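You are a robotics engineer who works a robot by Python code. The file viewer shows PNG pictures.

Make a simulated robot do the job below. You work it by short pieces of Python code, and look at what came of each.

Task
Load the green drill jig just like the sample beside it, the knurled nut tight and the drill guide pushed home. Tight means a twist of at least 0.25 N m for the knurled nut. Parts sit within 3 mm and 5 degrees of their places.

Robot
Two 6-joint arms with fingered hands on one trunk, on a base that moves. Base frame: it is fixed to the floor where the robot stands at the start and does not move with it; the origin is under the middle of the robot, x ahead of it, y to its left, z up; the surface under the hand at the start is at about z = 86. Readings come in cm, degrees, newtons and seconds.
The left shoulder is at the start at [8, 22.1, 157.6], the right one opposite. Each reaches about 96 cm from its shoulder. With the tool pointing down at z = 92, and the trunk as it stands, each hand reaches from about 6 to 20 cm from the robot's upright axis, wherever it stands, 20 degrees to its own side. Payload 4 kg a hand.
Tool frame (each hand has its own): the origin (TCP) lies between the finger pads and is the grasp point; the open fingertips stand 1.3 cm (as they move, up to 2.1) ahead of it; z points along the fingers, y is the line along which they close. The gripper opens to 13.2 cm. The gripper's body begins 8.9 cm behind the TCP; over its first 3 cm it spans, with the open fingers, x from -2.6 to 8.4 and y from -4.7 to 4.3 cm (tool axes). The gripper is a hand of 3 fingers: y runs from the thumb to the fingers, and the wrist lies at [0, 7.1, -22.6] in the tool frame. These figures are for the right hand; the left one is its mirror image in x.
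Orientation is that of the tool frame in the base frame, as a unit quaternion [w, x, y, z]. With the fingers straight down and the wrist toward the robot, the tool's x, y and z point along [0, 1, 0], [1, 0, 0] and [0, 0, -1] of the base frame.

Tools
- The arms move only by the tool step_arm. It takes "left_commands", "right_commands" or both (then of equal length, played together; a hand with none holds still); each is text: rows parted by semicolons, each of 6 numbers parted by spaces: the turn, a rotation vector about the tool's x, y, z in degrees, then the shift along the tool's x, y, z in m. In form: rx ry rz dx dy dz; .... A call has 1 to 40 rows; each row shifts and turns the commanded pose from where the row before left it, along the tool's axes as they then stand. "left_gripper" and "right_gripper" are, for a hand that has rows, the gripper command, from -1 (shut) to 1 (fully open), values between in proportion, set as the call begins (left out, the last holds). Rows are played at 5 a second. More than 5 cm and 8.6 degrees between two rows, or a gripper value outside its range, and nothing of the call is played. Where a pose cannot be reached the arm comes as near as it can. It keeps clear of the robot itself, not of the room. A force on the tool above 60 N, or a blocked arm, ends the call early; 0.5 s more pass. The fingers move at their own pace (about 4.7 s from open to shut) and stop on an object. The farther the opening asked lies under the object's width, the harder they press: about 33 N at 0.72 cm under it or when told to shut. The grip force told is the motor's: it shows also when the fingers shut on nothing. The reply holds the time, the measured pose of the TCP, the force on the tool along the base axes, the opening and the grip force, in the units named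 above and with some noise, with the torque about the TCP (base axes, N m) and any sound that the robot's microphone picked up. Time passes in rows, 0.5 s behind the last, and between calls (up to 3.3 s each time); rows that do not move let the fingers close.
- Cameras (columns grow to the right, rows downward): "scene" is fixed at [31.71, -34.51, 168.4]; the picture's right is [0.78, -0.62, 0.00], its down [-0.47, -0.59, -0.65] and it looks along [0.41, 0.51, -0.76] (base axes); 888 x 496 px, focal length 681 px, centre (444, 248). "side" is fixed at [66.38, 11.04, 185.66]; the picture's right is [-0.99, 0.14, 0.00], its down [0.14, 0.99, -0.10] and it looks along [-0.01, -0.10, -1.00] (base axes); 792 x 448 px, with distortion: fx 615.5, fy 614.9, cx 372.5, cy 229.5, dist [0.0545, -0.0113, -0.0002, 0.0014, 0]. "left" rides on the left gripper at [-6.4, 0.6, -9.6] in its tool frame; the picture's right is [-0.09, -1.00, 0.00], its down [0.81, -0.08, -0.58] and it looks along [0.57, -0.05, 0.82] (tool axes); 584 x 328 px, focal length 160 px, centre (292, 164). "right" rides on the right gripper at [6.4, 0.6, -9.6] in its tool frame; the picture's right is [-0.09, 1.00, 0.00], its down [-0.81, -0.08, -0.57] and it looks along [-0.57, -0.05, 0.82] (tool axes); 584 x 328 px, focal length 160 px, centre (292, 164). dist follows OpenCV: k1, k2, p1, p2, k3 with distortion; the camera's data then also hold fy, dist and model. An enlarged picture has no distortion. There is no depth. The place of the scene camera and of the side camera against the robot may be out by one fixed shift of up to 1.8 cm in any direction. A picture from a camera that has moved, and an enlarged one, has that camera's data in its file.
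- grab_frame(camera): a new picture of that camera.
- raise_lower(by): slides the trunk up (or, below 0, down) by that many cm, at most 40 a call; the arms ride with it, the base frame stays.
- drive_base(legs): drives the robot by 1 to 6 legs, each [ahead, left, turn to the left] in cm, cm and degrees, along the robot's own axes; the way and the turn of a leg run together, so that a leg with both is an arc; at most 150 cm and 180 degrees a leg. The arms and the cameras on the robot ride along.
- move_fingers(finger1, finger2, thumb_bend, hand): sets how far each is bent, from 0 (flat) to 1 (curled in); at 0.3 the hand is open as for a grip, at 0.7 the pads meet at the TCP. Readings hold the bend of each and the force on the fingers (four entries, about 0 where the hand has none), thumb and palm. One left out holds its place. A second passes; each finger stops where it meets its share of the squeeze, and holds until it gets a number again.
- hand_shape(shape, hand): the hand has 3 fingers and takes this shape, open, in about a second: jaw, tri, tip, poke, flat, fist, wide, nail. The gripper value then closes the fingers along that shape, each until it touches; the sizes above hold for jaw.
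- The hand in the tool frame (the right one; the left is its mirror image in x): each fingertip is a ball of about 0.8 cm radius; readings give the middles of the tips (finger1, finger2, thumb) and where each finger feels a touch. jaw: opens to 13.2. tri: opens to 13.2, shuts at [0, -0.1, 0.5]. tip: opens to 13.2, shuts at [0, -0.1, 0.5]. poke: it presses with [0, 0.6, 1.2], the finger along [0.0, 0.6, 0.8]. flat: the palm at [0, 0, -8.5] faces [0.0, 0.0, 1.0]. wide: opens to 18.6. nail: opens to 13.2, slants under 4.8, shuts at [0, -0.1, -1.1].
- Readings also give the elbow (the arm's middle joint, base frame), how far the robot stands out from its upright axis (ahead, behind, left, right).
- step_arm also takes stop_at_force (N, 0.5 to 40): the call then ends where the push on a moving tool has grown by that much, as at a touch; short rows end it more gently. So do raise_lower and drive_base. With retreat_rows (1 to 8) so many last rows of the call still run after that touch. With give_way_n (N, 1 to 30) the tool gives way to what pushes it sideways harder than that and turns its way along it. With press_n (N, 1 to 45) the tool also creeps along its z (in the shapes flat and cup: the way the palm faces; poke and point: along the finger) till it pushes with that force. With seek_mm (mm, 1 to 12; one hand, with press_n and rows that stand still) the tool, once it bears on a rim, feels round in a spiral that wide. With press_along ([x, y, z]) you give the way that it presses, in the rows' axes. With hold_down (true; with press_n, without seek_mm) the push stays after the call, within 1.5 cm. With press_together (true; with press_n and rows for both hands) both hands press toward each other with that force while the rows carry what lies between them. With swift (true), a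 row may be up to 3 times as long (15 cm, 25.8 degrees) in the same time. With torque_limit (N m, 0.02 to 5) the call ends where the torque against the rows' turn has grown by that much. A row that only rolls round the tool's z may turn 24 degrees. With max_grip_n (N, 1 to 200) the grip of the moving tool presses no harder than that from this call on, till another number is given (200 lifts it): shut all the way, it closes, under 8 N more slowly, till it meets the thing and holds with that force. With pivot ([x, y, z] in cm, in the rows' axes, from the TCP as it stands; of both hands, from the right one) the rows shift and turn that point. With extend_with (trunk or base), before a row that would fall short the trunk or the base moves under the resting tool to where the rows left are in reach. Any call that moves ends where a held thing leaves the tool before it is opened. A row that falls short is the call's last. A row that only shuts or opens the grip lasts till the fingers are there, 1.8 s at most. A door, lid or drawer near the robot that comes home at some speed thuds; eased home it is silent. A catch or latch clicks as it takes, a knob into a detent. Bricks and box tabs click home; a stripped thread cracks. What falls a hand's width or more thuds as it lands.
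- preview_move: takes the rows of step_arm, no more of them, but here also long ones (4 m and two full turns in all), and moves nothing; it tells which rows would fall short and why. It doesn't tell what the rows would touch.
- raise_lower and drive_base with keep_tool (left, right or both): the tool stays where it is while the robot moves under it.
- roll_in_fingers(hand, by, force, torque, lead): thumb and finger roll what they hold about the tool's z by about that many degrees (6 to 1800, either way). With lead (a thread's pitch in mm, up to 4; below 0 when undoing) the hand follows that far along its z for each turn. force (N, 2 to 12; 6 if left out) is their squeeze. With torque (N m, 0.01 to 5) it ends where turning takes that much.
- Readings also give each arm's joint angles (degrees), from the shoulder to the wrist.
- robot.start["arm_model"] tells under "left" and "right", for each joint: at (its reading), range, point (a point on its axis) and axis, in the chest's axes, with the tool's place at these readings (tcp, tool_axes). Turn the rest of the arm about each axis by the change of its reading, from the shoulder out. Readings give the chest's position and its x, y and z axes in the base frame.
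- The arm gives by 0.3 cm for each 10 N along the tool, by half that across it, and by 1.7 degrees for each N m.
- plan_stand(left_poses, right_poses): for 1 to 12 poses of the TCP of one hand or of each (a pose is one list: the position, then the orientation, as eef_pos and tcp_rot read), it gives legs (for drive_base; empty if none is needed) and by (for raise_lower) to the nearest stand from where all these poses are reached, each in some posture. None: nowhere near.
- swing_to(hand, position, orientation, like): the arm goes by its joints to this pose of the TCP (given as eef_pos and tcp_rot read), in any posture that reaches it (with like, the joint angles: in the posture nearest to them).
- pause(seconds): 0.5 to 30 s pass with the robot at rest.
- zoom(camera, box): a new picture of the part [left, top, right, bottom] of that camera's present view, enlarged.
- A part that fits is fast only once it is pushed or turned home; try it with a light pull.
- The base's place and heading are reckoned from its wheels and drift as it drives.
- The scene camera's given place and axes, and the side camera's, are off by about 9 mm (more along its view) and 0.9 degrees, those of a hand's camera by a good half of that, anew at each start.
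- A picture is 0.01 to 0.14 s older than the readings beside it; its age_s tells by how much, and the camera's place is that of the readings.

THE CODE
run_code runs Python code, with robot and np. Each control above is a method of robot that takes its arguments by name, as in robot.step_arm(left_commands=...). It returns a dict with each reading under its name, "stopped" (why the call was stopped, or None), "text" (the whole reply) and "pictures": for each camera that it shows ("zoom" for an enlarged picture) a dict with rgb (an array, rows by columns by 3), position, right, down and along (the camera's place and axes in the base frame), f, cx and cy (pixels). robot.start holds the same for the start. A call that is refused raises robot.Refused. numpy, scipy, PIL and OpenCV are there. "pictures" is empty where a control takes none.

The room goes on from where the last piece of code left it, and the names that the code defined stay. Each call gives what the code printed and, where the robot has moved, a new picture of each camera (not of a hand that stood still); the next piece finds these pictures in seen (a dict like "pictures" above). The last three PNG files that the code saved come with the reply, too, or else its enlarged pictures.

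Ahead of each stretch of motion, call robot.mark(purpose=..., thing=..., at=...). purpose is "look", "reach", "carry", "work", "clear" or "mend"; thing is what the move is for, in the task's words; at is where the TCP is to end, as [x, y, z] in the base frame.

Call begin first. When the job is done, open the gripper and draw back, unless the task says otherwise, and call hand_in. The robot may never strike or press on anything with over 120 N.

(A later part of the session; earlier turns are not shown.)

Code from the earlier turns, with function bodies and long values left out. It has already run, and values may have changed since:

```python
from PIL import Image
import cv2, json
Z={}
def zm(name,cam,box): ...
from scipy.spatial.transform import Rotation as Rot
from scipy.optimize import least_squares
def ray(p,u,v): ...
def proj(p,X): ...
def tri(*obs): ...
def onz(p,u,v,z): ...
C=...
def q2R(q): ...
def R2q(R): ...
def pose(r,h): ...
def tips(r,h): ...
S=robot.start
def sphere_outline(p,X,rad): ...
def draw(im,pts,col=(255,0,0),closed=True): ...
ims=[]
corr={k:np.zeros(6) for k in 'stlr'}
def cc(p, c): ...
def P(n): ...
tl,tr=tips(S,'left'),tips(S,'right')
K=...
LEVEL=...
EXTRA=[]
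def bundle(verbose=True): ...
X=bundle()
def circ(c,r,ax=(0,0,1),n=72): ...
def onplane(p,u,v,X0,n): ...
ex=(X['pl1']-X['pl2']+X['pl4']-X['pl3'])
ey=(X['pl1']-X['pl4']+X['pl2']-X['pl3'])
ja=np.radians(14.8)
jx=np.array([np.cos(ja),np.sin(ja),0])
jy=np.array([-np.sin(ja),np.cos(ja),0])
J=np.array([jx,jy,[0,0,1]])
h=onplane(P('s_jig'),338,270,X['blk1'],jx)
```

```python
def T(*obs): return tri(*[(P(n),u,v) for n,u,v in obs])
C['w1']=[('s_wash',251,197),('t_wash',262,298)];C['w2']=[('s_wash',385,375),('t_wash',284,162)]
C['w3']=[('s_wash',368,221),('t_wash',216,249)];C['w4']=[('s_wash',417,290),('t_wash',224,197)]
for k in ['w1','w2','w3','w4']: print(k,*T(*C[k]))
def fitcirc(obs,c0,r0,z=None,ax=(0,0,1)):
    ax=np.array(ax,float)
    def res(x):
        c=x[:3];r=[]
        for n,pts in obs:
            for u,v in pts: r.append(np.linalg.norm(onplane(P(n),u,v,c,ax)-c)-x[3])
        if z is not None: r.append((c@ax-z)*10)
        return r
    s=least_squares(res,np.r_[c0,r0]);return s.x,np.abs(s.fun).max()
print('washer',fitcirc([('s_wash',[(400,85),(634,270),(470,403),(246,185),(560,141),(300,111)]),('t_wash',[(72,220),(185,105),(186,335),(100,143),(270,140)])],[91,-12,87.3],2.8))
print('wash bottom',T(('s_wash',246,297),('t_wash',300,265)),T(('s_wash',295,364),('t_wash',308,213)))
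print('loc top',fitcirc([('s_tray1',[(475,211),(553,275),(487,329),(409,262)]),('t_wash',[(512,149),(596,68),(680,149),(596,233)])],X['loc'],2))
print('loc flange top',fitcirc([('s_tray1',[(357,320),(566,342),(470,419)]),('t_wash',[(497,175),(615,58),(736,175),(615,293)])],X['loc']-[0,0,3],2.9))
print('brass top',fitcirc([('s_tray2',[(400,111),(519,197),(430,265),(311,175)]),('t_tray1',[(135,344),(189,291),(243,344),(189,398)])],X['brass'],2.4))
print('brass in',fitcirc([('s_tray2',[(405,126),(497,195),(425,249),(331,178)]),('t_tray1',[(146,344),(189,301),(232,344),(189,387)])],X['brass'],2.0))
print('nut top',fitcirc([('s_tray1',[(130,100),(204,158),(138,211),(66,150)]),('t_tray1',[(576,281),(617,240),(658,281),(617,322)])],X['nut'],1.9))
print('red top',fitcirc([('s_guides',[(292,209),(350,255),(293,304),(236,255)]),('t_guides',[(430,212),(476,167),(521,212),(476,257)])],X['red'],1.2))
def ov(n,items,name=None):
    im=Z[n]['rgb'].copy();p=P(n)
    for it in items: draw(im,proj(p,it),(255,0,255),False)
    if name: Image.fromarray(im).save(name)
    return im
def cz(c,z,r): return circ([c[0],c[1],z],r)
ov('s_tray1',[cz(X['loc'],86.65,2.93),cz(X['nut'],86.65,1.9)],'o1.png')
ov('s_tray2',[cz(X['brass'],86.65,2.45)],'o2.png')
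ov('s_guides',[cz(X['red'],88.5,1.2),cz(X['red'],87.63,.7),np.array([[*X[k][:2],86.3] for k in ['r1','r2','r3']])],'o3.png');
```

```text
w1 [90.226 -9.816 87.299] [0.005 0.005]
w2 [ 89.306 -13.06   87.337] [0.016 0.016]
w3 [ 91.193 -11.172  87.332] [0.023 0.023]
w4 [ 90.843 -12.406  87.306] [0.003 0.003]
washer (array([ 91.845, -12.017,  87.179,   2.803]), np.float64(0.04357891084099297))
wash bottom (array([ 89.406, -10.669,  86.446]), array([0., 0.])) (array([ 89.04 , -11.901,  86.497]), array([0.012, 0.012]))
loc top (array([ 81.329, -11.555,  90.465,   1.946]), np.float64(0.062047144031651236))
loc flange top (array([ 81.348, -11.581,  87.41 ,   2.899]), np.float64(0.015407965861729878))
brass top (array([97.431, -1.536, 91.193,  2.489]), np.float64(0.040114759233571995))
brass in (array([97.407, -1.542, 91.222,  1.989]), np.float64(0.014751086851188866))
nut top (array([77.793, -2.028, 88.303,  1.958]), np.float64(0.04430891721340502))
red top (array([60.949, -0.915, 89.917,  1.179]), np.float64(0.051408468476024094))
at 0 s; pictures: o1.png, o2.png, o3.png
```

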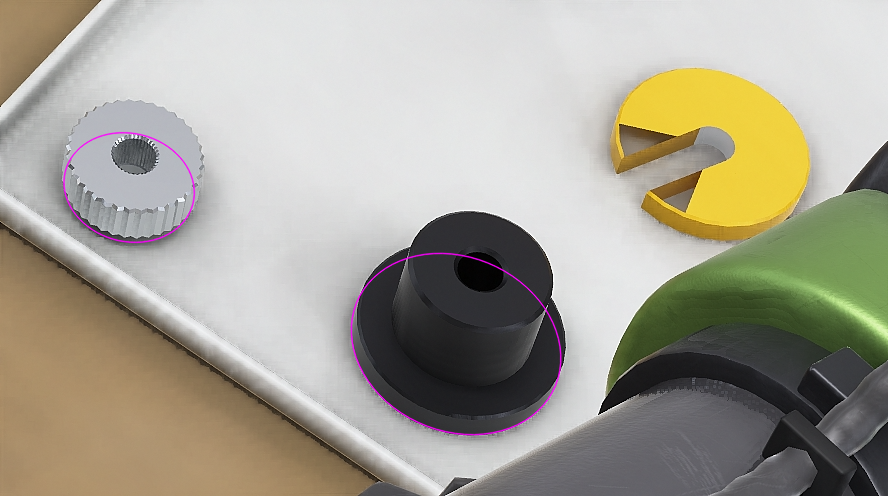

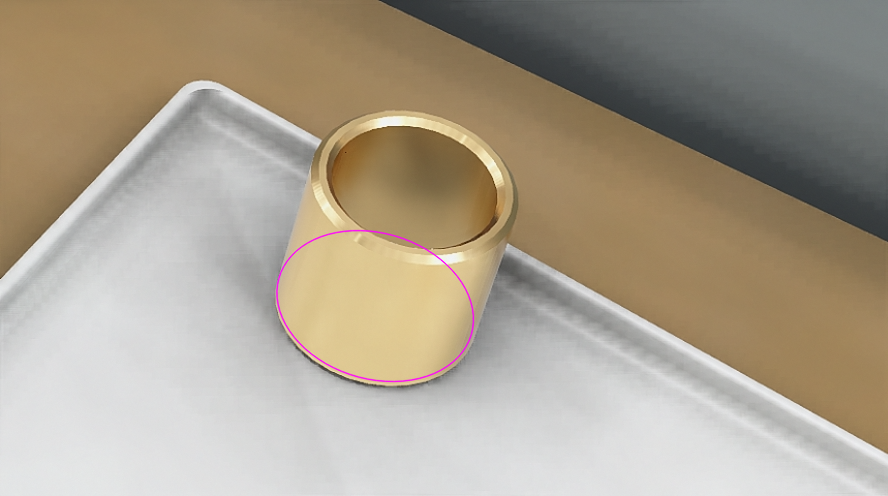

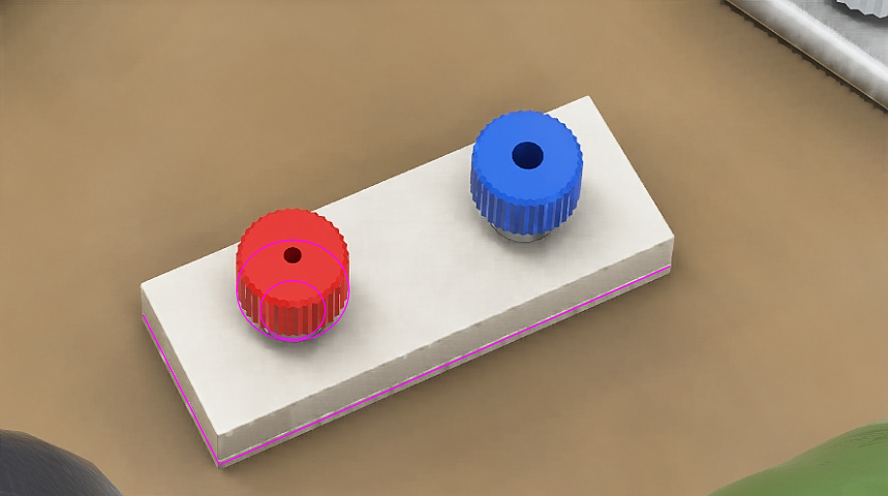

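```python
C['sb1']=[('s_sample2',305,323),('l_sample2',390,171)]
C['sb2']=[('s_sample2',378,287),('l_sample2',335,168)]
C['sb3']=[('s_sample2',229,237),('l_sample2',373,225)]
C['sb4']=[('s_sample2',304,202),('l_sample2',323,223)]
LEVEL.append(['sb1','sb2','sb3','sb4','blk1'])
LEVEL.append(['w1','w2','w3','w4'])
X=bundle()
sc=X['snut']
it=[cz(sc,87.5,2.9),cz(sc,88.35,2.9),cz(sc,88.35,2.5),cz(sc,93.1,2.8),cz(sc,93.95,2.8),cz(sc,sc[2],1.95),cz(sc,sc[2]-1.7,1.95)]
ov('s_sample2',it,'o1.png');Image.fromarray(cv2.resize(ov('l_sample2',it),None,fx=2,fy=2)).save('o2.png')
Image.fromarray(cv2.resize(Z['l_sample2']['rgb'][30:320,150:440],None,fx=3,fy=3,interpolation=cv2.INTER_CUBIC)).save('o3.png')
```

```text
s [ 1.319 -0.572 -0.811  0.074  0.751  0.281]
t [-1.242 -0.338  0.423 -0.088  0.459  0.174]
l [-0.55   0.25  -0.348 -0.167 -0.352 -0.126]
r [-0.589 -0.122  0.31   0.152 -0.129 -0.09 ]
A [63.997 22.573 88.184] sd [0.062 0.076 0.149]
B [56.874 20.699 88.191] sd [0.063 0.075 0.147]
C [59.409 11.058 88.189] sd [0.067 0.066 0.15 ]
D [66.547 12.94  88.19 ] sd [0.07  0.067 0.15 ]
stud [62.4   16.987 95.824] sd [0.062 0.082 0.161]
red [60.935 -0.92  89.994] sd [0.06  0.059 0.182]
blue [66.378 -2.226 89.996] sd [0.064 0.06  0.182]
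nut [77.782 -2.018 88.346] sd [0.101 0.074 0.233]
loc [ 81.321 -11.569  90.495] sd [0.111 0.09  0.247]
brass [97.38  -1.529 91.284] sd [0.159 0.088 0.262]
blk1 [56.598 17.65  93.205] sd [0.062 0.074 0.131]
blk2 [57.673 13.674 93.2  ] sd [0.061 0.073 0.134]
blk3 [59.719 14.212 93.213] sd [0.061 0.072 0.134]
blk4 [58.641 18.198 93.207] sd [0.062 0.075 0.133]
r1 [58.778  1.61  87.646] sd [0.062 0.055 0.189]
r2 [57.865 -2.237 87.647] sd [0.065 0.058 0.19 ]
r3 [68.544 -4.773 87.649] sd [0.073 0.061 0.191]
r4 [69.452 -0.948 87.637] sd [0.073 0.057 0.19 ]
snut [62.574 47.876 96.439] sd [0.087 0.245 0.156]
sbolt [58.185 42.884 88.182] sd [0.095 0.207 0.154]
tray_c [ 79.651 -27.205  87.762] sd [0.139 0.127 0.266]
pl1 [65.045 24.025 87.512] sd [0.065 0.082 0.154]
pl2 [55.301 21.474 87.511] sd [0.067 0.08  0.152]
pl3 [58.44   9.588 87.51 ] sd [0.07  0.067 0.155]
pl4 [68.16  12.166 87.512] sd [0.074 0.067 0.155]
w1 [90.203 -9.811 87.318] sd [0.127 0.081 0.254]
w2 [ 89.303 -13.053  87.325] sd [0.124 0.087 0.255]
w3 [ 91.19  -11.167  87.324] sd [0.13  0.085 0.255]
w4 [ 90.821 -12.397  87.319] sd [0.129 0.087 0.255]
sb1 [57.103 45.792 93.204] sd [0.078 0.201 0.134]
sb2 [59.231 45.821 93.199] sd [0.08  0.203 0.134]
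sb3 [57.088 49.921 93.206] sd [0.085 0.231 0.134]
sb4 [59.252 49.906 93.211] sd [0.087 0.232 0.135]
cost 15.65536391030263 [('K', 'l_b', [3.2, 5.9]), ('K', 's_lh', [2.0, 3.3]), ('K', 't_lh', [-5.4, -2.4])]
at 0 s; pictures: o1.png, o2.png, o3.png
```

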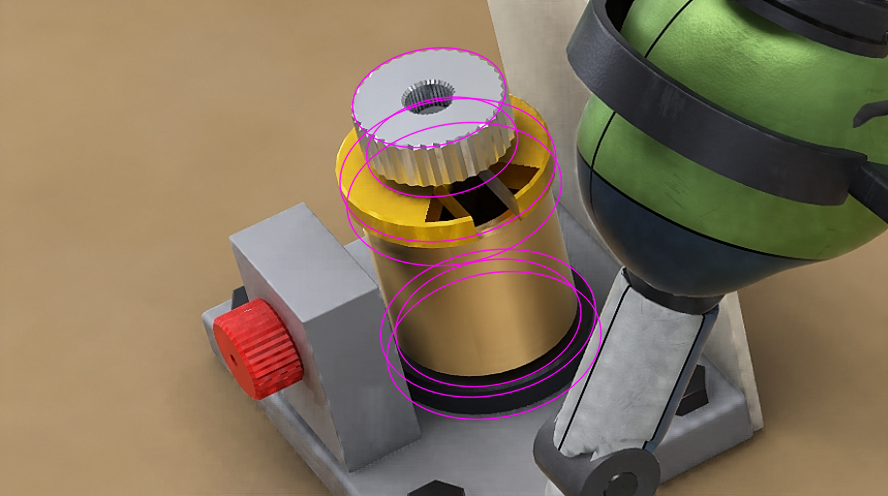

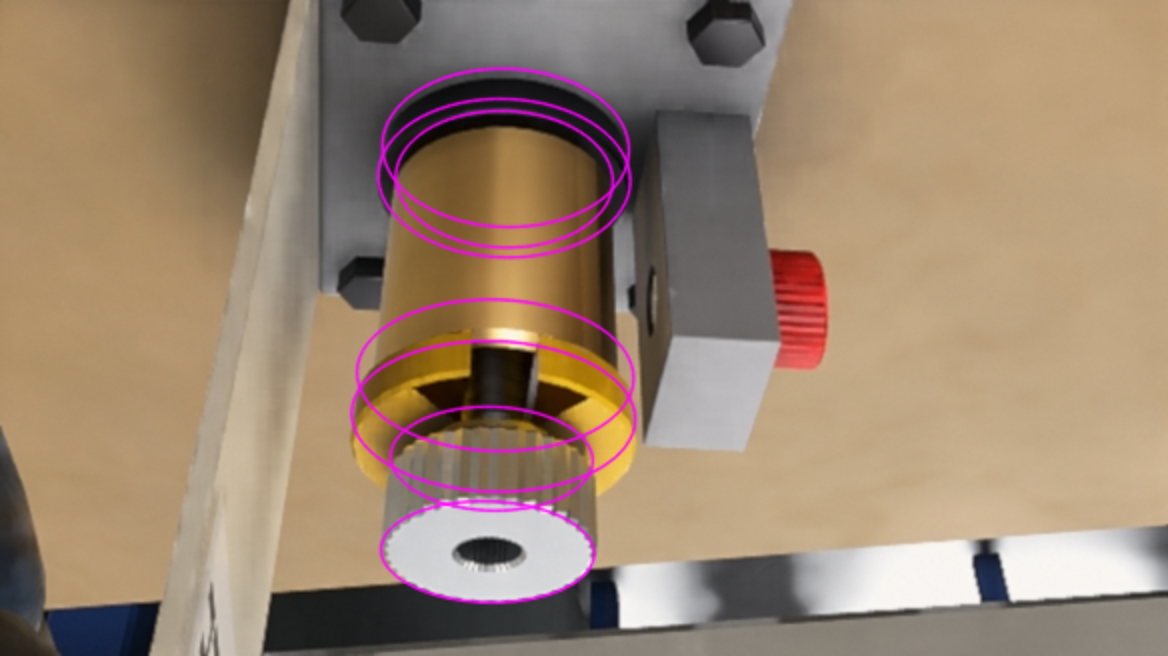

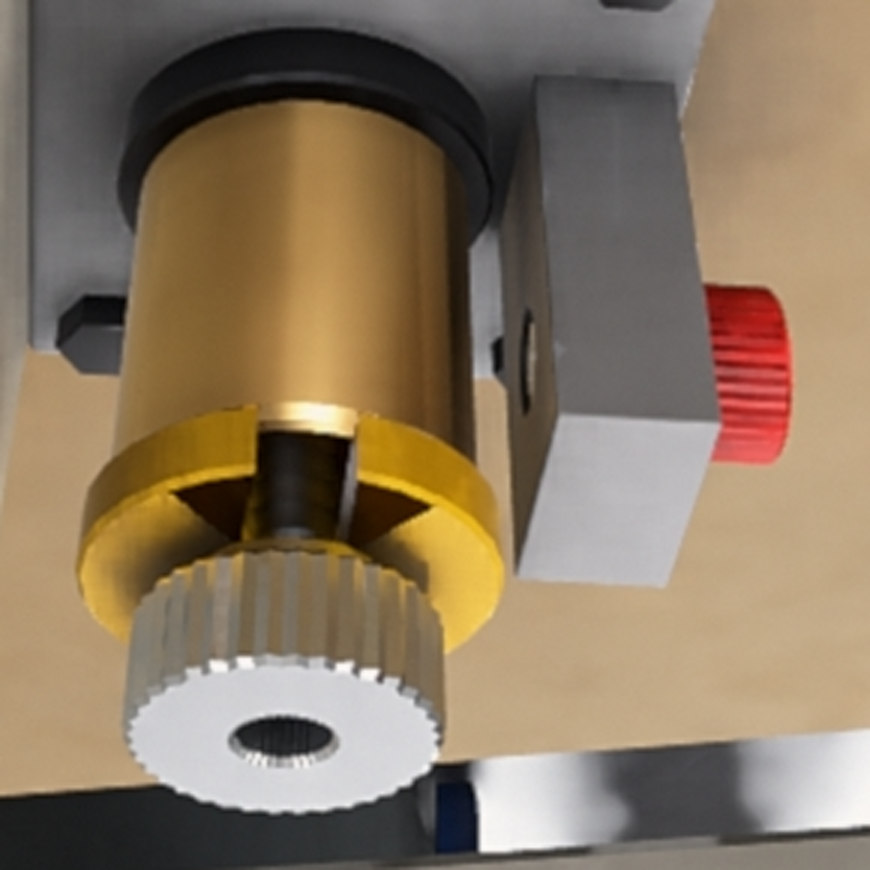

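```python
AM=S['arm_model']
def rotm(a,t):
    K_=np.array([[0,-a[2],a[1]],[a[2],0,-a[0]],[-a[1],a[0],0]]);return np.eye(3)+np.sin(t)*K_+(1-np.cos(t))*K_@K_
IDX=[0,1,3,4,5,6]
AMn={h:dict(at=np.array(AM[h]['at'])[IDX],rng=np.array(AM[h]['range'])[IDX],pt=np.array(AM[h]['point'])[IDX],
  ax=np.array([np.array(AM[h]['axis'][i])/np.linalg.norm(AM[h]['axis'][i]) for i in IDX]),tcp=np.array(AM[h]['tcp']),R=Rot.from_matrix(np.array(AM[h]['tool_axes']).T).as_matrix()) for h in AM}
def fk(h,q,full=False):
    m=AMn[h];R=np.eye(3);t=np.zeros(3);pts=[];axs=[]
    for i in range(6):
        pts.append(R@m['pt'][i]+t);axs.append(R@m['ax'][i])
        Ri=rotm(m['ax'][i],np.radians(q[i]-m['at'][i]));t=R@(m['pt'][i]-Ri@m['pt'][i])+t;R=R@Ri
    if full: return R@m['tcp']+t,R@m['R'],np.array(pts),np.array(axs)
    return R@m['tcp']+t,R@m['R']
def Rz(d): return rotm([0,0,1],np.radians(d))
def chest(st): # x,y,heading,z
    return np.array([st[0],st[1],st[3]])+Rz(st[2])@[0.65,0,0],Rz(st[2])
def ik(h,p,R,st,q0,it=60):
    c,Rc=chest(st);p=Rc.T@(np.array(p)-c);R=Rc.T@R;q=np.array(q0,float);rng=AMn[h]['rng']
    for _ in range(it):
        pp,RR,pts,axs=fk(h,q,True)
        e=np.r_[p-pp,20*Rot.from_matrix(R@RR.T).as_rotvec()]
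        if np.linalg.norm(e)<0.01: break
        Jm=np.vstack([np.cross(axs,pp-pts).T,20*axs.T])
        dq=np.degrees(Jm.T@np.linalg.solve(Jm@Jm.T+0.5*np.eye(6),e));dq*=min(1,20/np.abs(dq).max())
        q=np.clip(q+dq,rng[:,0],rng[:,1])
    return q,np.linalg.norm(e)
R0=np.array([[0,1,0],[1,0,0],[0,0,-1.]]).T
def down(yaw): return Rz(yaw)@R0   # yaw = direction of tool y
def ikall(h,p,R,st):
    out=[]
    for a in (-100,0,100):
        for b in (-70,70):
            for c in (-110,0,110):
                q,e=ik(h,p,R,st,[0,45,60,a,b,c])
                if e<0.05 and not any(np.abs(q-o).max()<2 for o in out): out.append(q)
    return out
st=[20,0,0,135]
for nm,p in dict(loc=[81.3,-11.6,89],brass=[97.4,-1.5,90],wash=[91.8,-12,87.7],nut=[77.8,-2,88],stud=[62.4,17,96]).items():
    for yaw in range(-180,180,30):
        print(nm,yaw,[o.round().astype(int).tolist() for o in ikall('right',p,down(yaw),st)])
zm('s_stud','scene',[345,258,395,292])
```

```text
loc -180 [[-13, 17, 98, -8, -76, -168]]
loc -150 [[-8, 18, 97, 14, -78, 160]]
loc -120 [[-5, 21, 92, 32, -88, 131], [-5, 21, 92, -148, 88, -49]]
loc -90 [[-4, 26, 84, 41, -103, 106], [-4, 26, 84, -139, 103, -74]]
loc -60 []
loc -30 []
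loc 0 []
loc 30 []
loc 60 []
loc 90 []
loc 120 [[-18, 25, 87, -40, -99, -112], [-18, 25, 87, 140, 99, 68]]
loc 150 [[-17, 20, 94, -28, -85, -138], [-17, 20, 94, 152, 85, 42]]
brass -180 [[-18, 50, 44, -14, -56, -158]]
brass -150 [[-15, 50, 45, 12, -56, 162]]
brass -120 [[-12, 56, 32, 32, -63, 124], [-12, 56, 32, -148, 63, -56]]
brass -90 []
brass -60 []
brass -30 []
brass 0 []
brass 30 []
brass 60 []
brass 90 []
brass 120 []
brass 150 [[-21, 57, 29, -34, -63, -120], [-21, 57, 29, 146, 64, 60]]
wash -180 [[-10, 33, 71, -7, -65, -169]]
wash -150 [[-6, 33, 70, 16, -67, 155], [-6, 33, 70, -164, 67, -25]]
wash -120 [[-4, 38, 63, 33, -78, 123], [-4, 38, 63, -147, 78, -57]]
wash -90 [[-3, 45, 49, 40, -92, 95], [-3, 45, 49, -140, 92, -85]]
wash -60 [[-3, 59, 22, 36, -100, 64], [-3, 59, 23, -144, 100, -116]]
wash -30 []
wash 0 []
wash 30 []
wash 60 []
wash 90 [[-15, 52, 36, -39, -98, -77], [-15, 52, 36, 141, 98, 103]]
wash 120 [[-15, 42, 55, -38, -86, -106], [-15, 42, 55, 142, 86, 74]]
wash 150 [[-13, 36, 66, -27, -73, -135], [-13, 35, 66, 153, 73, 45]]
nut -180 [[-25, 16, 97, -16, -77, -156], [-25, 16, 97, 164, 77, 24]]
nut -150 [[-21, 16, 98, 6, -75, 171]]
nut -120 [[-17, 18, 95, 26, -83, 141], [-17, 18, 95, -154, 83, -39]]
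nut -90 [[-15, 23, 88, 39, -97, 114], [-15, 23, 88, -141, 97, -66]]
nut -60 [[-15, 28, 79, 42, -113, 90], [-15, 28, 79, -138, 113, -90]]
nut -30 []
nut 0 []
nut 30 []
nut 60 []
nut 90 []
nut 120 [[-30, 25, 84, -41, -104, -103], [-30, 25, 84, 139, 104, 77]]
nut 150 [[-28, 20, 92, -33, -89, -128], [-28, 20, 92, 147, 89, 52]]
stud -180 [[-55, 22, 103, -32, -99, -138], [-55, 22, 103, 148, 99, 42]]
stud -150 [[-52, 19, 108, -14, -89, -163]]
stud -120 [[-47, 19, 109, 8, -88, 170]]
stud -90 [[-43, 21, 105, 28, -96, 144], [-43, 21, 105, -152, 96, -36]]
stud -60 [[-41, 25, 98, -138, 109, -60], [-41, 25, 98, 42, -109, 120]]
stud -30 []
stud 0 []
stud 30 []
stud 60 []
stud 90 []
stud 120 []
stud 150 [[-57, 27, 96, -44, -112, -115], [-57, 27, 96, 136, 112, 65]]
at 0 s; pictures: s_stud.png
```

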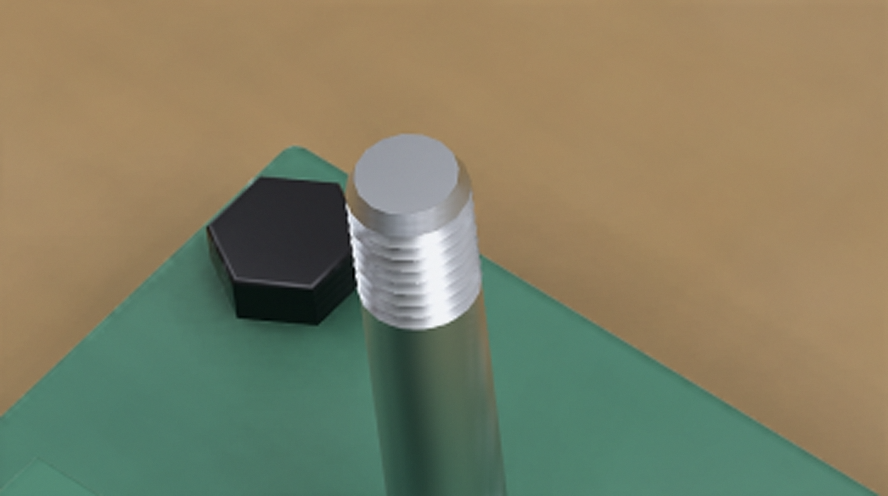

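```python
zm('s_under','scene',[0,200,440,496]);zm('t_base','side',[400,60,792,400]);zm('r_all','right',[0,0,584,328])
zm('s_all','scene',[0,0,888,496]);zm('t_all','side',[0,0,792,448])
for uv in [(32,237),(300,437),(824,315),(289,97)]: print(onz(P('s_all'),*uv,86.15))
print(onz(P('r_b'),415,229,86.15))
for uv in [(188,410),(210,389),(282,470),(120,443),(200,463)]: print('floor',onz(P('s_all'),*uv,0))
Image.fromarray(Z['s_under']['rgb']).save('o1.png');Image.fromarray(Z['t_base']['rgb']).save('o2.png');Image.fromarray(cv2.resize(Z['r_all']['rgb'],None,fx=2,fy=2)).save('o3.png')
```

```text
[27.812 63.769 86.15 ]
[43.421  6.474 86.15 ]
[114.333 -26.019  86.15 ]
[79.575 69.943 86.15 ]
[ 55.167 -40.932  86.15 ]
floor [35.041 75.686  0.   ]
floor [42.604 77.787  0.   ]
floor [46.239 44.963  0.   ]
floor [17.02  78.075  0.   ]
floor [30.825 59.861  0.   ]
at 0 s; pictures: o1.png, o2.png, o3.png
```

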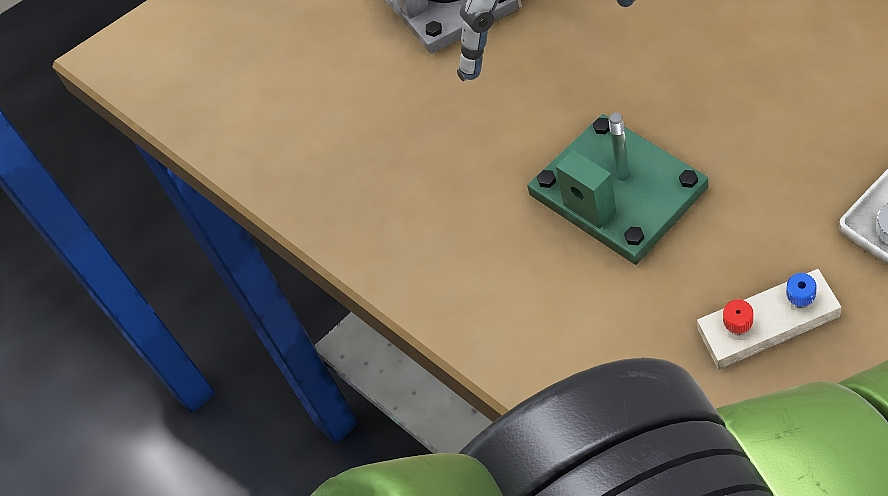

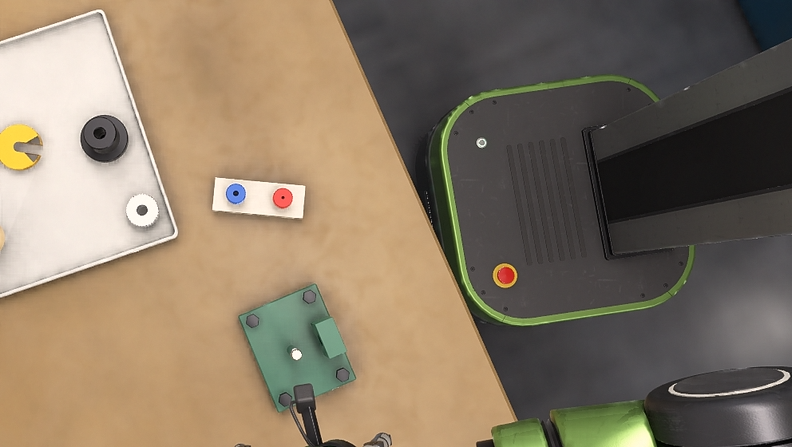

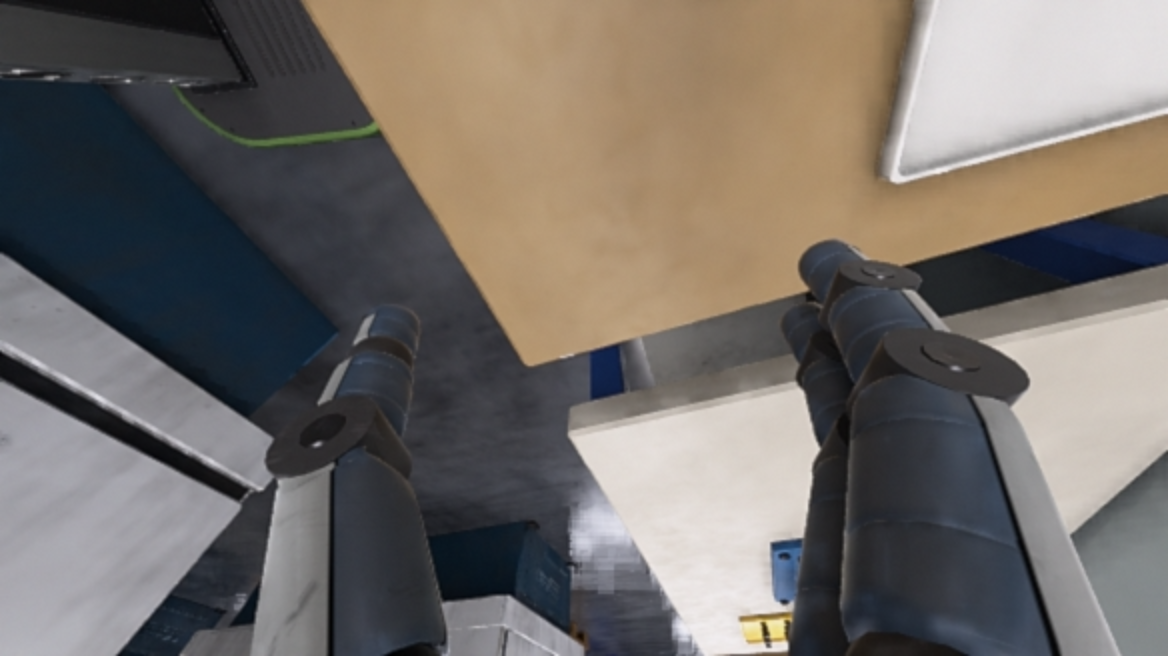

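```python
for z in (10,20,30):
    print(z,[ (J@onz(P('s_under'),*uv,z)).round(1) for uv in [(315,346),(352,311),(430,444)]])
print('leg',J@onz(P('s_under'),337,444,0),J@onz(P('s_under'),357,424,0))
for z in (5,15,25,30):
    print(z,[onz(P('t_base'),*uv,z).round(1) for uv in [(421,200),(440,200),(550,80),(570,325),(693,250),(460,300)]])
def stand(d,l,z,hd=14.8): 
    p=jx*d+jy*l;return [p[0],p[1],hd,z]
def margin(h,q): r=AMn[h]['rng'];return np.minimum(q-r[:,0],r[:,1]-q).min()
TG=dict(loc=[81.3,-11.6,89.5],brass=[97.4,-1.5,90],wash=[91.8,-12,87.7],nut=[77.8,-2,88],studlo=[62.4,17,90.5],studhi=[62.4,17,101])
for d,l in [(15,0)]:
  for nm,p in TG.items():
    for z in (158,150,142,134,126):
        o=[]
        for yaw in range(15,215,15):
            q,e=ik('right',p,down(yaw),stand(d,l,z),[0,40,60,-35,-80,-yaw*0.8])
            if e<0.05: o.append(f'{yaw}:{margin("right",q):.0f}')
        print(d,l,nm,z,' '.join(o))
```

```text
10 [array([52.1, 58.7, 10. ]), array([59.5, 58.8, 10. ]), array([51.5, 33.1, 10. ])]
20 [array([50.2, 52.3, 20. ]), array([57.2, 52.4, 20. ]), array([49.7, 28.4, 20. ])]
30 [array([48.4, 46. , 30. ]), array([54.8, 46. , 30. ]), array([47.9, 23.6, 30. ])]
leg [44.906 49.36   0.   ] [48.893 49.352  0.   ]
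5 [array([24.5, -6.2,  5. ]), array([20.2, -5.6,  5. ]), array([ -9.1, -29.2,   5. ]), array([-3.7, 25.9,  5. ]), array([-33.9,  13.5,   5. ]), array([19.5, 17. ,  5. ])]
15 [array([26.9, -5.3, 15. ]), array([22.9, -4.7, 15. ]), array([ -4.9, -27. ,  15. ]), array([ 0.3, 25.1, 15. ]), array([-28.3,  13.3,  15. ]), array([22.2, 16.7, 15. ])]
25 [array([29.2, -4.4, 25. ]), array([25.5, -3.8, 25. ]), array([ -0.6, -24.8,  25. ]), array([ 4.2, 24.2, 25. ]), array([-22.7,  13.1,  25. ]), array([24.9, 16.3, 25. ])]
30 [array([30.4, -3.9, 30. ]), array([26.8, -3.4, 30. ]), array([  1.5, -23.7,  30. ]), array([ 6.2, 23.8, 30. ]), array([-19.9,  13.1,  30. ]), array([26.2, 16.1, 30. ])]
15 0 loc 158 90:27 105:39 120:46 135:52 150:47 165:25
15 0 loc 150 15:3 30:3 45:5 60:9 75:14 90:21 105:29 120:37 135:46 150:38 165:19
15 0 loc 142 75:3 90:10 105:19 120:27 135:35 150:31 165:15
15 0 loc 134 90:1 105:9 120:17 135:24 150:26 165:12
15 0 loc 126 105:1 120:8 135:14 150:20 165:9
15 0 brass 158 
15 0 brass 150 
15 0 brass 142 150:16 165:30 180:10
15 0 brass 134 135:34 150:42 165:25 180:6
15 0 brass 126 105:15 120:26 135:32 150:36 165:21 180:4
15 0 wash 158 
15 0 wash 150 135:24 150:35 165:23
15 0 wash 142 90:11 105:34 120:41 135:48 150:35 165:17
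15 0 wash 134 60:10 75:11 90:16 105:23 120:30 135:37 150:29 165:13
15 0 wash 126 75:0 90:7 105:14 120:21 135:27 150:25 165:10
15 0 nut 158 90:20 105:34 120:43 135:50 150:55 165:43 180:20
15 0 nut 150 15:1 30:1 45:3 60:6 75:10 90:16 105:24 120:32 135:40 150:49 165:34 180:14
15 0 nut 142 90:5 105:13 120:21 135:30 150:38 165:28 180:11
15 0 nut 134 105:4 120:12 135:20 150:27 165:23 180:8
15 0 nut 126 120:3 135:10 150:16 165:18 180:5
15 0 studlo 158 15:8 30:6 45:6 60:6 75:8 90:11 105:16 120:22 135:29 150:38 165:47 180:54 195:36 210:14
15 0 studlo 150 105:2 120:10 135:18 150:27 165:36 180:44 195:29 210:10
15 0 studlo 142 135:8 150:17 165:25 180:33 195:24 210:8
15 0 studlo 134 150:7 165:15 180:22 195:19 210:5
15 0 studlo 126 165:5 180:11 195:15 210:3
15 0 studhi 158 120:6 135:15 150:23 165:32 180:41 195:28 210:9
15 0 studhi 150 135:5 150:14 165:22 180:29 195:23 210:7
15 0 studhi 142 150:4 165:12 180:18 195:18 210:4
15 0 studhi 134 165:2 180:7 195:11 210:2
15 0 studhi 126 195:0
at 0 s; pictures: none, as the robot has not moved
```

```python
for d,l in [(16,6),(16,12)]:
  for nm,p in TG.items():
    for z in (158,150,142,134):
        o=[]
        for yaw in range(60,215,15):
            q,e=ik('right',p,down(yaw),stand(d,l,z),[0,40,60,-35,-80,-yaw*0.8])
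            if e<0.05: o.append(f'{yaw}:{margin("right",q):.0f}')
        print(d,l,nm,z,' '.join(o))
# sample slot direction
for z in (94.4,):
    a=onz(P('s_sample2'),471,217,z);b=onz(P('s_sample2'),515,199,z);c=onz(P('s_sample2'),425,222,z);e=onz(P('s_sample2'),539,168,z)
    print(a,b,c,e,np.degrees(np.arctan2(*(e-c)[1::-1])))
print(T(('s_sample2',425,222),('l_sample2',150+430/3,30+508/3)),T(('s_sample2',539,168),('l_sample2',150+173/3,30+492/3)))
w=X['w1']-X['w2'];print('slot dir',np.degrees(np.arctan2(w[1],w[0]))+90)
w=X['w3']-X['w4'];print('slot dir',np.degrees(np.arctan2(w[1],w[0]))+90,np.linalg.norm(w))
```

```text
16 6 loc 158 90:30 105:40 120:47 135:53 150:38 165:15
16 6 loc 150 60:12 75:18 90:25 105:33 120:41 135:47 150:30 165:10
16 6 loc 142 75:6 90:14 105:22 120:31 135:38 150:24 165:7
16 6 loc 134 90:5 105:13 120:21 135:27 150:20 165:5
16 6 brass 158 
16 6 brass 150 
16 6 brass 142 150:27 165:24 180:2
16 6 brass 134 120:27 135:40 150:36 165:18 180:0
16 6 wash 158 
16 6 wash 150 135:24 150:34 165:15
16 6 wash 142 90:17 105:36 120:44 135:47 150:29 165:10
16 6 wash 134 60:13 75:14 90:19 105:26 120:33 135:39 150:24 165:7
16 6 nut 158 75:15 90:32 105:40 120:47 135:54 150:53 165:33 180:8
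16 6 nut 150 60:6 75:12 90:19 105:27 120:35 135:44 150:43 165:25 180:4
16 6 nut 142 75:0 90:8 105:16 120:25 135:33 150:36 165:20 180:2
16 6 nut 134 105:7 120:15 135:23 150:29 165:16 180:1
16 6 studlo 158 60:1 75:4 90:9 105:15 120:22 135:30 150:40 165:49 180:47 195:28 210:4
16 6 studlo 150 105:3 120:11 135:20 150:29 165:38 180:39 195:22 210:2
16 6 studlo 142 120:1 135:10 150:19 165:27 180:33 195:17 210:0
16 6 studlo 134 135:1 150:9 165:16 180:23 195:13
16 6 studhi 158 120:8 135:17 150:26 165:35 180:37 195:20 210:1
16 6 studhi 150 135:7 150:16 165:24 180:31 195:16 210:0
16 6 studhi 142 150:6 165:13 180:19 195:12
16 6 studhi 134 165:2 180:7 195:8
16 12 loc 158 90:15 105:33 120:42 135:47 150:31 165:5
16 12 loc 150 60:18 75:23 90:30 105:38 120:46 135:41 150:23 165:2
16 12 loc 142 60:4 75:11 90:19 105:27 120:35 135:35 150:18 165:0
16 12 loc 134 75:2 90:10 105:18 120:25 135:29 150:15
16 12 brass 158 
16 12 brass 150 
16 12 brass 142 150:16 165:19
16 12 brass 134 120:20 135:36 150:32 165:13
16 12 wash 158 
16 12 wash 150 150:16 165:8
16 12 wash 142 105:24 120:37 135:43 150:24 165:3
16 12 wash 134 75:19 90:25 105:31 120:38 135:36 150:19 165:1
16 12 nut 158 90:31 105:41 120:48 135:53 150:45 165:23
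16 12 nut 150 60:10 75:16 90:23 105:31 120:40 135:48 150:36 165:16
16 12 nut 142 75:4 90:12 105:21 120:29 135:37 150:30 165:13
16 12 nut 134 90:3 105:11 120:19 135:26 150:24 165:10
16 12 studlo 158 60:1 75:5 90:10 105:17 120:25 135:34 150:44 165:53 180:38 195:16
16 12 studlo 150 105:6 120:15 135:24 150:33 165:42 180:31 195:12
16 12 studlo 142 120:5 135:14 150:22 165:31 180:25 195:9
16 12 studlo 134 135:4 150:12 165:19 180:20 195:6
16 12 studhi 158 105:3 120:11 135:20 150:30 165:39 180:29 195:11
16 12 studhi 150 120:2 135:11 150:19 165:27 180:24 195:8
16 12 studhi 142 135:1 150:8 165:15 180:19 195:5
16 12 studhi 134 165:4 180:8 195:3
[61.941 45.351 94.4  ] [63.174 45.241 94.4  ] [60.92  45.928 94.4  ] [64.267 45.898 94.4  ] -0.5213611023262412
(array([60.902, 45.838, 94.521]), array([0.033, 0.033])) (array([64.121, 45.545, 94.709]), array([0.016, 0.016]))
slot dir 164.48428873903526
slot dir 163.31191363791046 1.2843308236924962
at 0 s; pictures: none, as the robot has not moved
```

```python
UP=np.array([0,0,1.])
def insR(h,al):
    z=jx*np.cos(np.radians(al))-UP*np.sin(np.radians(al)); y=-jy if h=='right' else jy
    return np.array([np.cross(y,z),y,z]).T
hole=X['stud']-5.43*jx+0.03*jy;hole[2]=91.1
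for h in ('left','right'):
  for z in (158,150,142):
    st=stand(16,4,z)
    print(h,z)
    for back in (4.5,0.8):
        print('  ins',back,[o.round().astype(int).tolist() for o in ikall(h,hole-back*jx,insR(h,15),st)])
    for yw in (-60,-30,0,30):
        Rp=Rz(yw)@rotm(jy,np.radians(90))@insR(h,15)
        print('  pick',yw,[o.round().astype(int).tolist() for o in ikall(h,[60.9,-0.9,89.7],Rp,st)])
```

```text
left 158
  ins 4.5 [[-65, -13, 65, -134, -33, -116], [-65, -13, 65, 46, 33, 64]]
  ins 0.8 [[-56, -10, 63, -147, -29, -106], [-56, -10, 63, 32, 29, 74]]
  pick -60 []
  pick -30 []
  pick 0 [[-41, 34, 31, 48, -56, 112], [-41, 34, 31, -132, 56, -68]]
  pick 30 [[-43, 22, 52, 34, -42, 149], [-43, 22, 52, -146, 42, -31]]
left 150
  ins 4.5 [[-65, -21, 88, -112, -25, -141], [-65, -21, 88, 68, 25, 39]]
  ins 0.8 [[-56, -18, 86, -123, -18, -133], [-56, -18, 86, 57, 18, 47]]
  pick -60 []
  pick -30 [[-42, 37, 40, 43, -84, 101], [-42, 37, 40, -137, 84, -79]]
  pick 0 [[-41, 26, 59, 41, -70, 128], [-41, 26, 59, -139, 70, -52]]
  pick 30 [[-43, 18, 72, 27, -56, 160], [-43, 18, 72, -153, 56, -20]]
left 142
  ins 4.5 [[-65, -25, 105, -84, -23, -172], [-65, -25, 105, 96, 23, 8]]
  ins 0.8 [[-56, -23, 104, 101, 15, 1]]
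  pick -60 [[-45, 42, 45, 37, -109, 86], [-45, 42, 45, -143, 109, -94]]
  pick -30 [[-42, 34, 60, 43, -96, 112], [-42, 34, 60, -137, 96, -68]]
  pick 0 [[-41, 25, 74, 39, -81, 137], [-41, 25, 74, -141, 81, -43]]
  pick 30 [[-43, 18, 85, 24, -68, 166], [-43, 18, 85, -156, 68, -14]]
right 158
  ins 4.5 [[-53, -20, 71, -156, -30, -99], [-53, -20, 71, 24, 30, 81]]
  ins 0.8 [[-43, -17, 69, 4, 27, 96]]
  pick -60 [[13, -8, 89, -140, 63, -50], [13, -8, 89, 40, -63, 130]]
  pick -30 [[12, 0, 81, 43, -83, 108], [12, 0, 81, -137, 83, -72]]
  pick 0 [[8, 6, 74, 38, -99, 87], [8, 6, 74, -142, 99, -93]]
  pick 30 [[2, 10, 69, 28, -111, 66], [2, 10, 69, -152, 111, -114]]
right 150
  ins 4.5 [[-53, -29, 93, -140, -18, -116], [-53, -29, 93, 40, 18, 63]]
  ins 0.8 [[-43, -25, 91, 8, 13, 92]]
  pick -60 [[13, -9, 104, -143, 74, -41], [13, -9, 104, 37, -74, 139]]
  pick -30 [[12, -2, 97, 42, -93, 117], [12, -2, 97, -138, 93, -63]]
  pick 0 [[8, 4, 90, 40, -109, 96], [8, 4, 90, -140, 109, -84]]
  pick 30 []
right 142
  ins 4.5 [[-53, -34, 110, -100, -12, -157], [-53, -34, 110, 80, 12, 23]]
  ins 0.8 [[-43, -30, 108, -107, -2, -153], [-43, -30, 108, -104, -2, -156], [-43, -30, 108, 73, 2, 27], [-43, -30, 108, 76, 2, 24], [-43, -30, 108, 68, 2, 32]]
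  pick -60 [[13, -8, 116, -144, 85, -33], [13, -8, 116, 36, -85, 147]]
  pick -30 [[12, -1, 109, 43, -102, 126], [12, -1, 109, -137, 102, -54]]
  pick 0 []
  pick 30 []
at 0 s; pictures: none, as the robot has not moved
```

```python
from scipy.spatial.transform import Slerp
last=S
def rows_from(p,R,poses):
    out=[]
    for p2,R2 in poses:
        rv=np.degrees(Rot.from_matrix(R.T@R2).as_rotvec());d=R.T@(p2-p)/100
        out.append(np.r_[rv,d]);p,R=p2,R2
    return np.array(out)
def txt(rows): return '; '.join(' '.join(f'{v:.4f}' if i<3 else f'{v:.6f}' for i,v in enumerate(r)) for r in rows)
def ease(n,a=0.25):
    t=(np.arange(n)+.5)/n;v=np.minimum(1,np.minimum(t,1-t)/a+0.15);s=np.cumsum(v);return s/s[-1]
def qof(r,h): return np.array(r[h+'_joint angles'])[IDX]
def stof(r):
    x,y,hd=r['robot x, y, heading'];A=np.array(r['chest axes']);hd=np.degrees(np.arctan2(A[0][1],A[0][0]));c=np.array(r['chest position'])-Rz(hd)@[0.65,0,0]
    return [c[0],c[1],hd,c[2]]
def fkw(h,q,st):
    c,Rc=chest(st);p,R=fk(h,q);return c+Rc@p,Rc@R
def show(r,hs=('right',)):
    global last; last=r
    print('t',r['time'],'stopped',r['stopped'],'chest',r['chest position'],r['robot x, y, heading'])
    for h in hs:
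        p,R=pose(r,h)
        print(h,p,'yaw %.1f'%np.degrees(np.arctan2(R[1,1],R[0,1])),'z',R[:,2],'F',r[h+'_wrist_force'],'M',r[h+'_moment'],'open',r[h+'_opening'],'grip',r[h+'_finger_force'],r[h+'_finger forces'],'\n  tips',r[h+'_fingertips'],'q',qof(r,h))
    ex_={k:v for k,v in r.items() if k not in S}
    if ex_: print(ex_)
    return r
ST=stand(16,4,157.6);st0=stof(S);print(ST,st0)
qR,e=ik('right',[81.3,-11.6,99],down(120),ST,[0,40,60,-35,-80,-100]);print(qR,e)
Rpark=Rz(-25)@insR('left',35)
print([o.round() for o in ikall('left',jx*50+jy*29+UP*118,Rpark,ST)])
Rpark=Rz(-15)@insR('left',40)
qL,e=ik('left',jx*50+jy*29+UP*118,Rpark,ST,[0,0,100,45,-60,110]);print(qL,e)
n=20;ss=ease(n);PL={}
for h,q1 in (('left',qL),('right',qR)):
    q0=qof(S,h);p0,R0_=pose(S,h);pm,Rm=fkw(h,q0,st0)
    PL[h]=[]
    for s in ss:
        p,R=fkw(h,q0+(q1-q0)*s,st0);PL[h].append((p+(p0-pm)*(1-s),R))
    print(h,np.array([p for p,_ in PL[h]])[::2].round(1).tolist())
    rw=rows_from(p0,R0_,PL[h]);print(np.linalg.norm(rw[:,:3],axis=1).max(),np.linalg.norm(rw[:,3:],axis=1).max())
pv=robot.preview_move(left_commands=txt(rows_from(*pose(S,'left'),PL['left'])),right_commands=txt(rows_from(*pose(S,'right'),PL['right'])));print(pv)
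```

```text
[np.float64(14.447391185928188), np.float64(7.954425681390486), 14.8, 157.6] [np.float64(0.0), np.float64(0.03), np.float64(0.0), np.float64(157.6)]
[   8.138   18.915   74.053  -37.182  -77.777 -110.277] 0.0034112934485414294
[]
[  52.775  -29.469  141.663   68.063 -115.      37.505] 3.8333042450810337
left [[62.3, 27.4, 98.3], [61.4, 28.8, 97.1], [59.4, 30.9, 95.9], [56.5, 32.6, 95.8], [53.1, 33.6, 97.0], [49.3, 33.7, 99.6], [45.4, 33.0, 103.5], [41.5, 31.3, 108.6], [38.1, 29.1, 114.3], [36.3, 27.4, 118.1]]
6.677613098579789 0.036875637567051665
right [[62.3, -28.2, 98.5], [63.0, -28.3, 98.0], [63.9, -28.4, 97.4], [64.4, -28.7, 97.1], [64.4, -29.2, 97.0], [63.9, -29.9, 97.0], [63.0, -31.0, 97.2], [61.8, -32.6, 97.7], [60.6, -34.4, 98.3], [59.8, -35.7, 98.9]]
6.9877599225243685 0.01188889116337082
{'stopped': None, 'text': "left hand would fall short: row 18, 19, 20 (row 18: the arm would meet the robot's body; short by 1.8 cm and 2.0 degrees; the last pose is in reach with the trunk moved by -50.0 cm; with extend_with the robot looks for a place from which the rows are in reach)\nleft fingertips at the last pose, as now bent (base frame): [[37.9, 34.2, 119.9], [36.4, 34.5, 118.0], [34.8, 19.6, 118.6]]\nright fingertips at the last pose, as now bent (base frame): [[56.3, -29.1, 98.6], [58.6, -28.5, 98.6], [61.3, -43.2, 98.7]]", 'left hand would fall short': "row 18, 19, 20 (row 18: the arm would meet the robot's body; short by 1.8 cm and 2.0 degrees; the last pose is in reach with the trunk moved by -50.0 cm; with extend_with the robot looks for a place from which the rows are in reach)", 'left fingertips at the last pose, as now bent (base frame)': [[37.9, 34.2, 119.9], [36.4, 34.5, 118.0], [34.8, 19.6, 118.6]], 'right fingertips at the last pose, as now bent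 (base frame)': [[56.3, -29.1, 98.6], [58.6, -28.5, 98.6], [61.3, -43.2, 98.7]], 'pictures': {}}
at 0 s; pictures: scene, side
```

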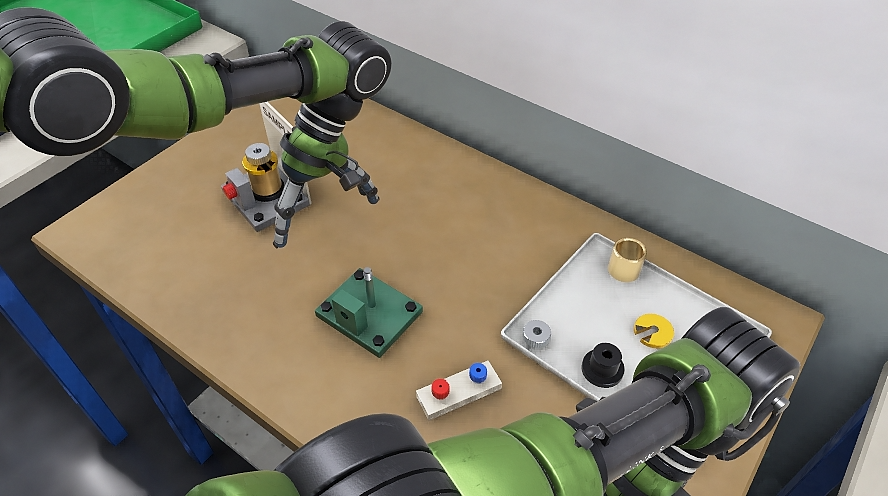

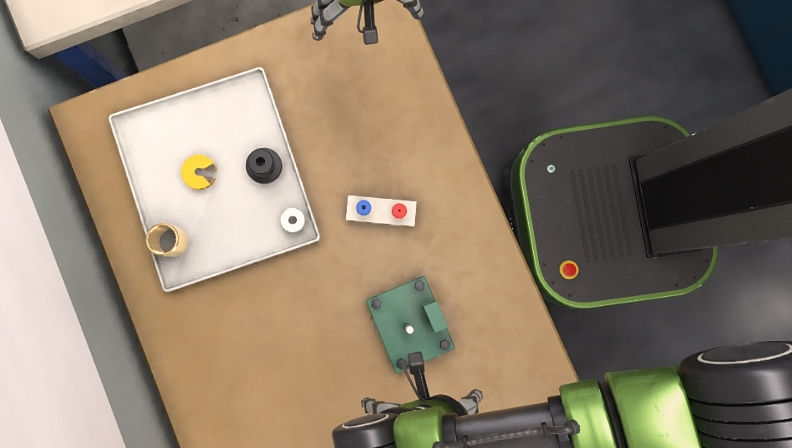

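```python
HC={}
for h,n in (('left','l_jig'),('right','r_a')):
    p,R=pose(S,h);c=S['pictures'][h];HC[h]=dict(position=R.T@(c['position']-p),right=R.T@c['right'],down=R.T@c['down'],along=R.T@c['along'])
def handcam(h,p,R):
    c=HC[h];return dict(position=p+R@c['position'],right=R@c['right'],down=R@c['down'],along=R@c['along'],f=159.6,cx=292,cy=164)
for q in ([5,10,95,40,-65,120],[10,10,95,40,-60,110],[15,10,95,50,-60,110],[15,15,90,50,-65,100],[12,20,85,45,-75,100],[12,25,80,45,-85,100]):
    p,R=fkw('left',q,ST);c=handcam('left',p,R)
    print(q,'dl',J@p,'z',J@R[:,2],'x',J@R[:,0],'y',J@R[:,1],'stud px',proj(c,X['stud']),np.linalg.norm(c['position']-X['stud']))
```

```text
[5, 10, 95, 40, -65, 120] dl [ 79.533  22.981 107.141] z [ 0.3   -0.081 -0.95 ] x [-0.711 -0.683 -0.166] y [-0.636  0.726 -0.263] stud px [298.725 247.697] 38.75844458347027
[10, 10, 95, 40, -60, 110] dl [ 82.191  29.605 108.463] z [ 0.442  0.043 -0.896] x [-0.639 -0.686 -0.348] y [-0.629  0.727 -0.276] stud px [308.14  294.119] 44.20164894460636
[15, 10, 95, 50, -60, 110] dl [ 82.217  31.093 109.882] z [ 0.476 -0.085 -0.876] x [-0.598 -0.761 -0.251] y [-0.645  0.643 -0.413] stud px [288.872 274.254] 46.679421213390356
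[15, 15, 90, 50, -65, 100] dl [ 84.839  32.076 110.514] z [ 0.493 -0.035 -0.869] x [-0.686 -0.63  -0.363] y [-0.535  0.776 -0.335] stud px [314.416 291.04 ] 48.35589887909599
[12, 20, 85, 45, -75, 100] dl [ 84.729  29.889 109.391] z [ 0.36  -0.022 -0.933] x [-0.82  -0.484 -0.305] y [-0.445  0.875 -0.193] stud px [339.311 274.029] 46.50318589322351
[12, 25, 80, 45, -85, 100] dl [ 84.101  29.474 109.699] z [ 0.234 -0.052 -0.971] x [-0.904 -0.38  -0.197] y [-0.359  0.924 -0.136] stud px [353.863 248.323] 46.52937490835238
at 0 s; pictures: none, as the robot has not moved
```

```python
for q in ([10,-20,125,40,-60,110],[10,-20,125,40,-45,110],[10,-18,128,45,-55,115],[15,-15,125,50,-55,115],[15,-15,120,50,-40,115],[20,-15,125,60,-55,110]):
    p,R=fkw('left',q,ST);c=handcam('left',p,R);pts=fk('left',q,True)[2]
    print(q,'dl',J@p,'z',J@R[:,2],'y',J@R[:,1],'stud px',proj(c,X['stud']),np.linalg.norm(c['position']-X['stud']).round(),'elbow',pts[2])
```

```text
[10, -20, 125, 40, -60, 110] dl [ 62.982  26.218 108.125] z [ 0.442  0.043 -0.896] y [-0.629  0.727 -0.276] stud px [362.054 221.023] 38.0 elbow [ -1.579  20.482 -36.528]
[10, -20, 125, 40, -45, 110] dl [ 66.874  28.751 111.527] z [ 0.603  0.121 -0.789] y [-0.668  0.618 -0.416] stud px [322.46  256.226] 42.0 elbow [ -1.579  20.482 -36.528]
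[10, -18, 128, 45, -55, 115] dl [ 66.163  24.987 113.481] z [ 0.554 -0.047 -0.831] y [-0.628  0.632 -0.454] stud px [309.721 214.652] 41.0 elbow [ -0.316  20.704 -36.824]
[15, -15, 125, 50, -55, 115] dl [ 68.148  27.423 113.879] z [ 0.572 -0.081 -0.816] y [-0.653  0.557 -0.513] stud px [295.648 222.563] 43.0 elbow [  1.708  20.527 -37.183]
[15, -15, 120, 50, -40, 115] dl [ 70.843  30.61  112.853] z [ 0.653  0.007 -0.757] y [-0.693  0.407 -0.595] stud px [270.284 257.526] 44.0 elbow [  1.708  20.527 -37.183]
[20, -15, 125, 60, -55, 110] dl [ 68.659  28.701 115.957] z [ 0.641 -0.141 -0.755] y [-0.608  0.508 -0.611] stud px [280.454 220.508] 45.0 elbow [  1.867  20.024 -37.182]
at 0 s; pictures: none, as the robot has not moved
```

```python
for q in ([10,25,110,40,-60,115],[12,30,105,40,-85,115],[12,35,100,40,-90,115],[12,35,105,40,-95,110],[10,35,105,30,-100,100],[10,40,100,30,-100,60],[8,35,105,20,-100,60]):
    p,R=fkw('left',q,ST);c=handcam('left',p,R);pts=fk('left',q,True)[2]
    print(q,'dl',J@p,'z',J@R[:,2],'y',J@R[:,1],'stud px',proj(c,X['stud']),np.linalg.norm(c['position']-X['stud']).round(),'elbow',pts[2])
print('sign top',onplane(P('s_sample'),411,42,np.array([67.2,0,0]),np.array([1,0,0])))
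```

```text
[10, 25, 110, 40, -60, 115] dl [ 90.887  30.682 137.352] z [ 0.804  0.073 -0.59 ] y [-0.453  0.717 -0.529] stud px [229.856 322.646] 65.0 elbow [ 26.516  25.438 -32.267]
[12, 30, 105, 40, -85, 115] dl [ 87.648  31.534 131.739] z [ 0.55   0.056 -0.833] y [-0.469  0.846 -0.253] stud px [297.691 259.78 ] 62.0 elbow [ 29.07   26.67  -30.453]
[12, 35, 100, 40, -90, 115] dl [ 88.676  31.919 132.561] z [ 0.49   0.056 -0.87 ] y [-0.452  0.87  -0.198] stud px [305.586 251.188] 64.0 elbow [ 31.587  27.206 -28.407]
[12, 35, 105, 40, -95, 110] dl [ 87.363  32.112 135.167] z [ 0.545  0.099 -0.833] y [-0.366  0.922 -0.129] stud px [324.437 255.937] 65.0 elbow [ 31.587  27.206 -28.407]
[10, 35, 105, 30, -100, 100] dl [ 87.245  34.318 134.315] z [ 0.537  0.278 -0.797] y [-0.327  0.939  0.107] stud px [372.899 281.794] 64.0 elbow [ 31.751  26.363 -28.406]
[10, 40, 100, 30, -100, 60] dl [ 93.939  34.012 140.97 ] z [ 0.844  0.227 -0.486] y [0.039 0.878 0.477] stud px [596.363 399.882] 67.0 elbow [ 34.099  26.778 -26.143]
[8, 35, 105, 20, -100, 60] dl [ 91.544  35.338 138.45 ] z [ 0.806  0.362 -0.468] y [-0.036  0.82   0.571] stud px [699.709 460.089] 64.0 elbow [ 31.885  25.514 -28.406]
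sign top [ 67.2    53.865 100.154]
at 0 s; pictures: none, as the robot has not moved
```

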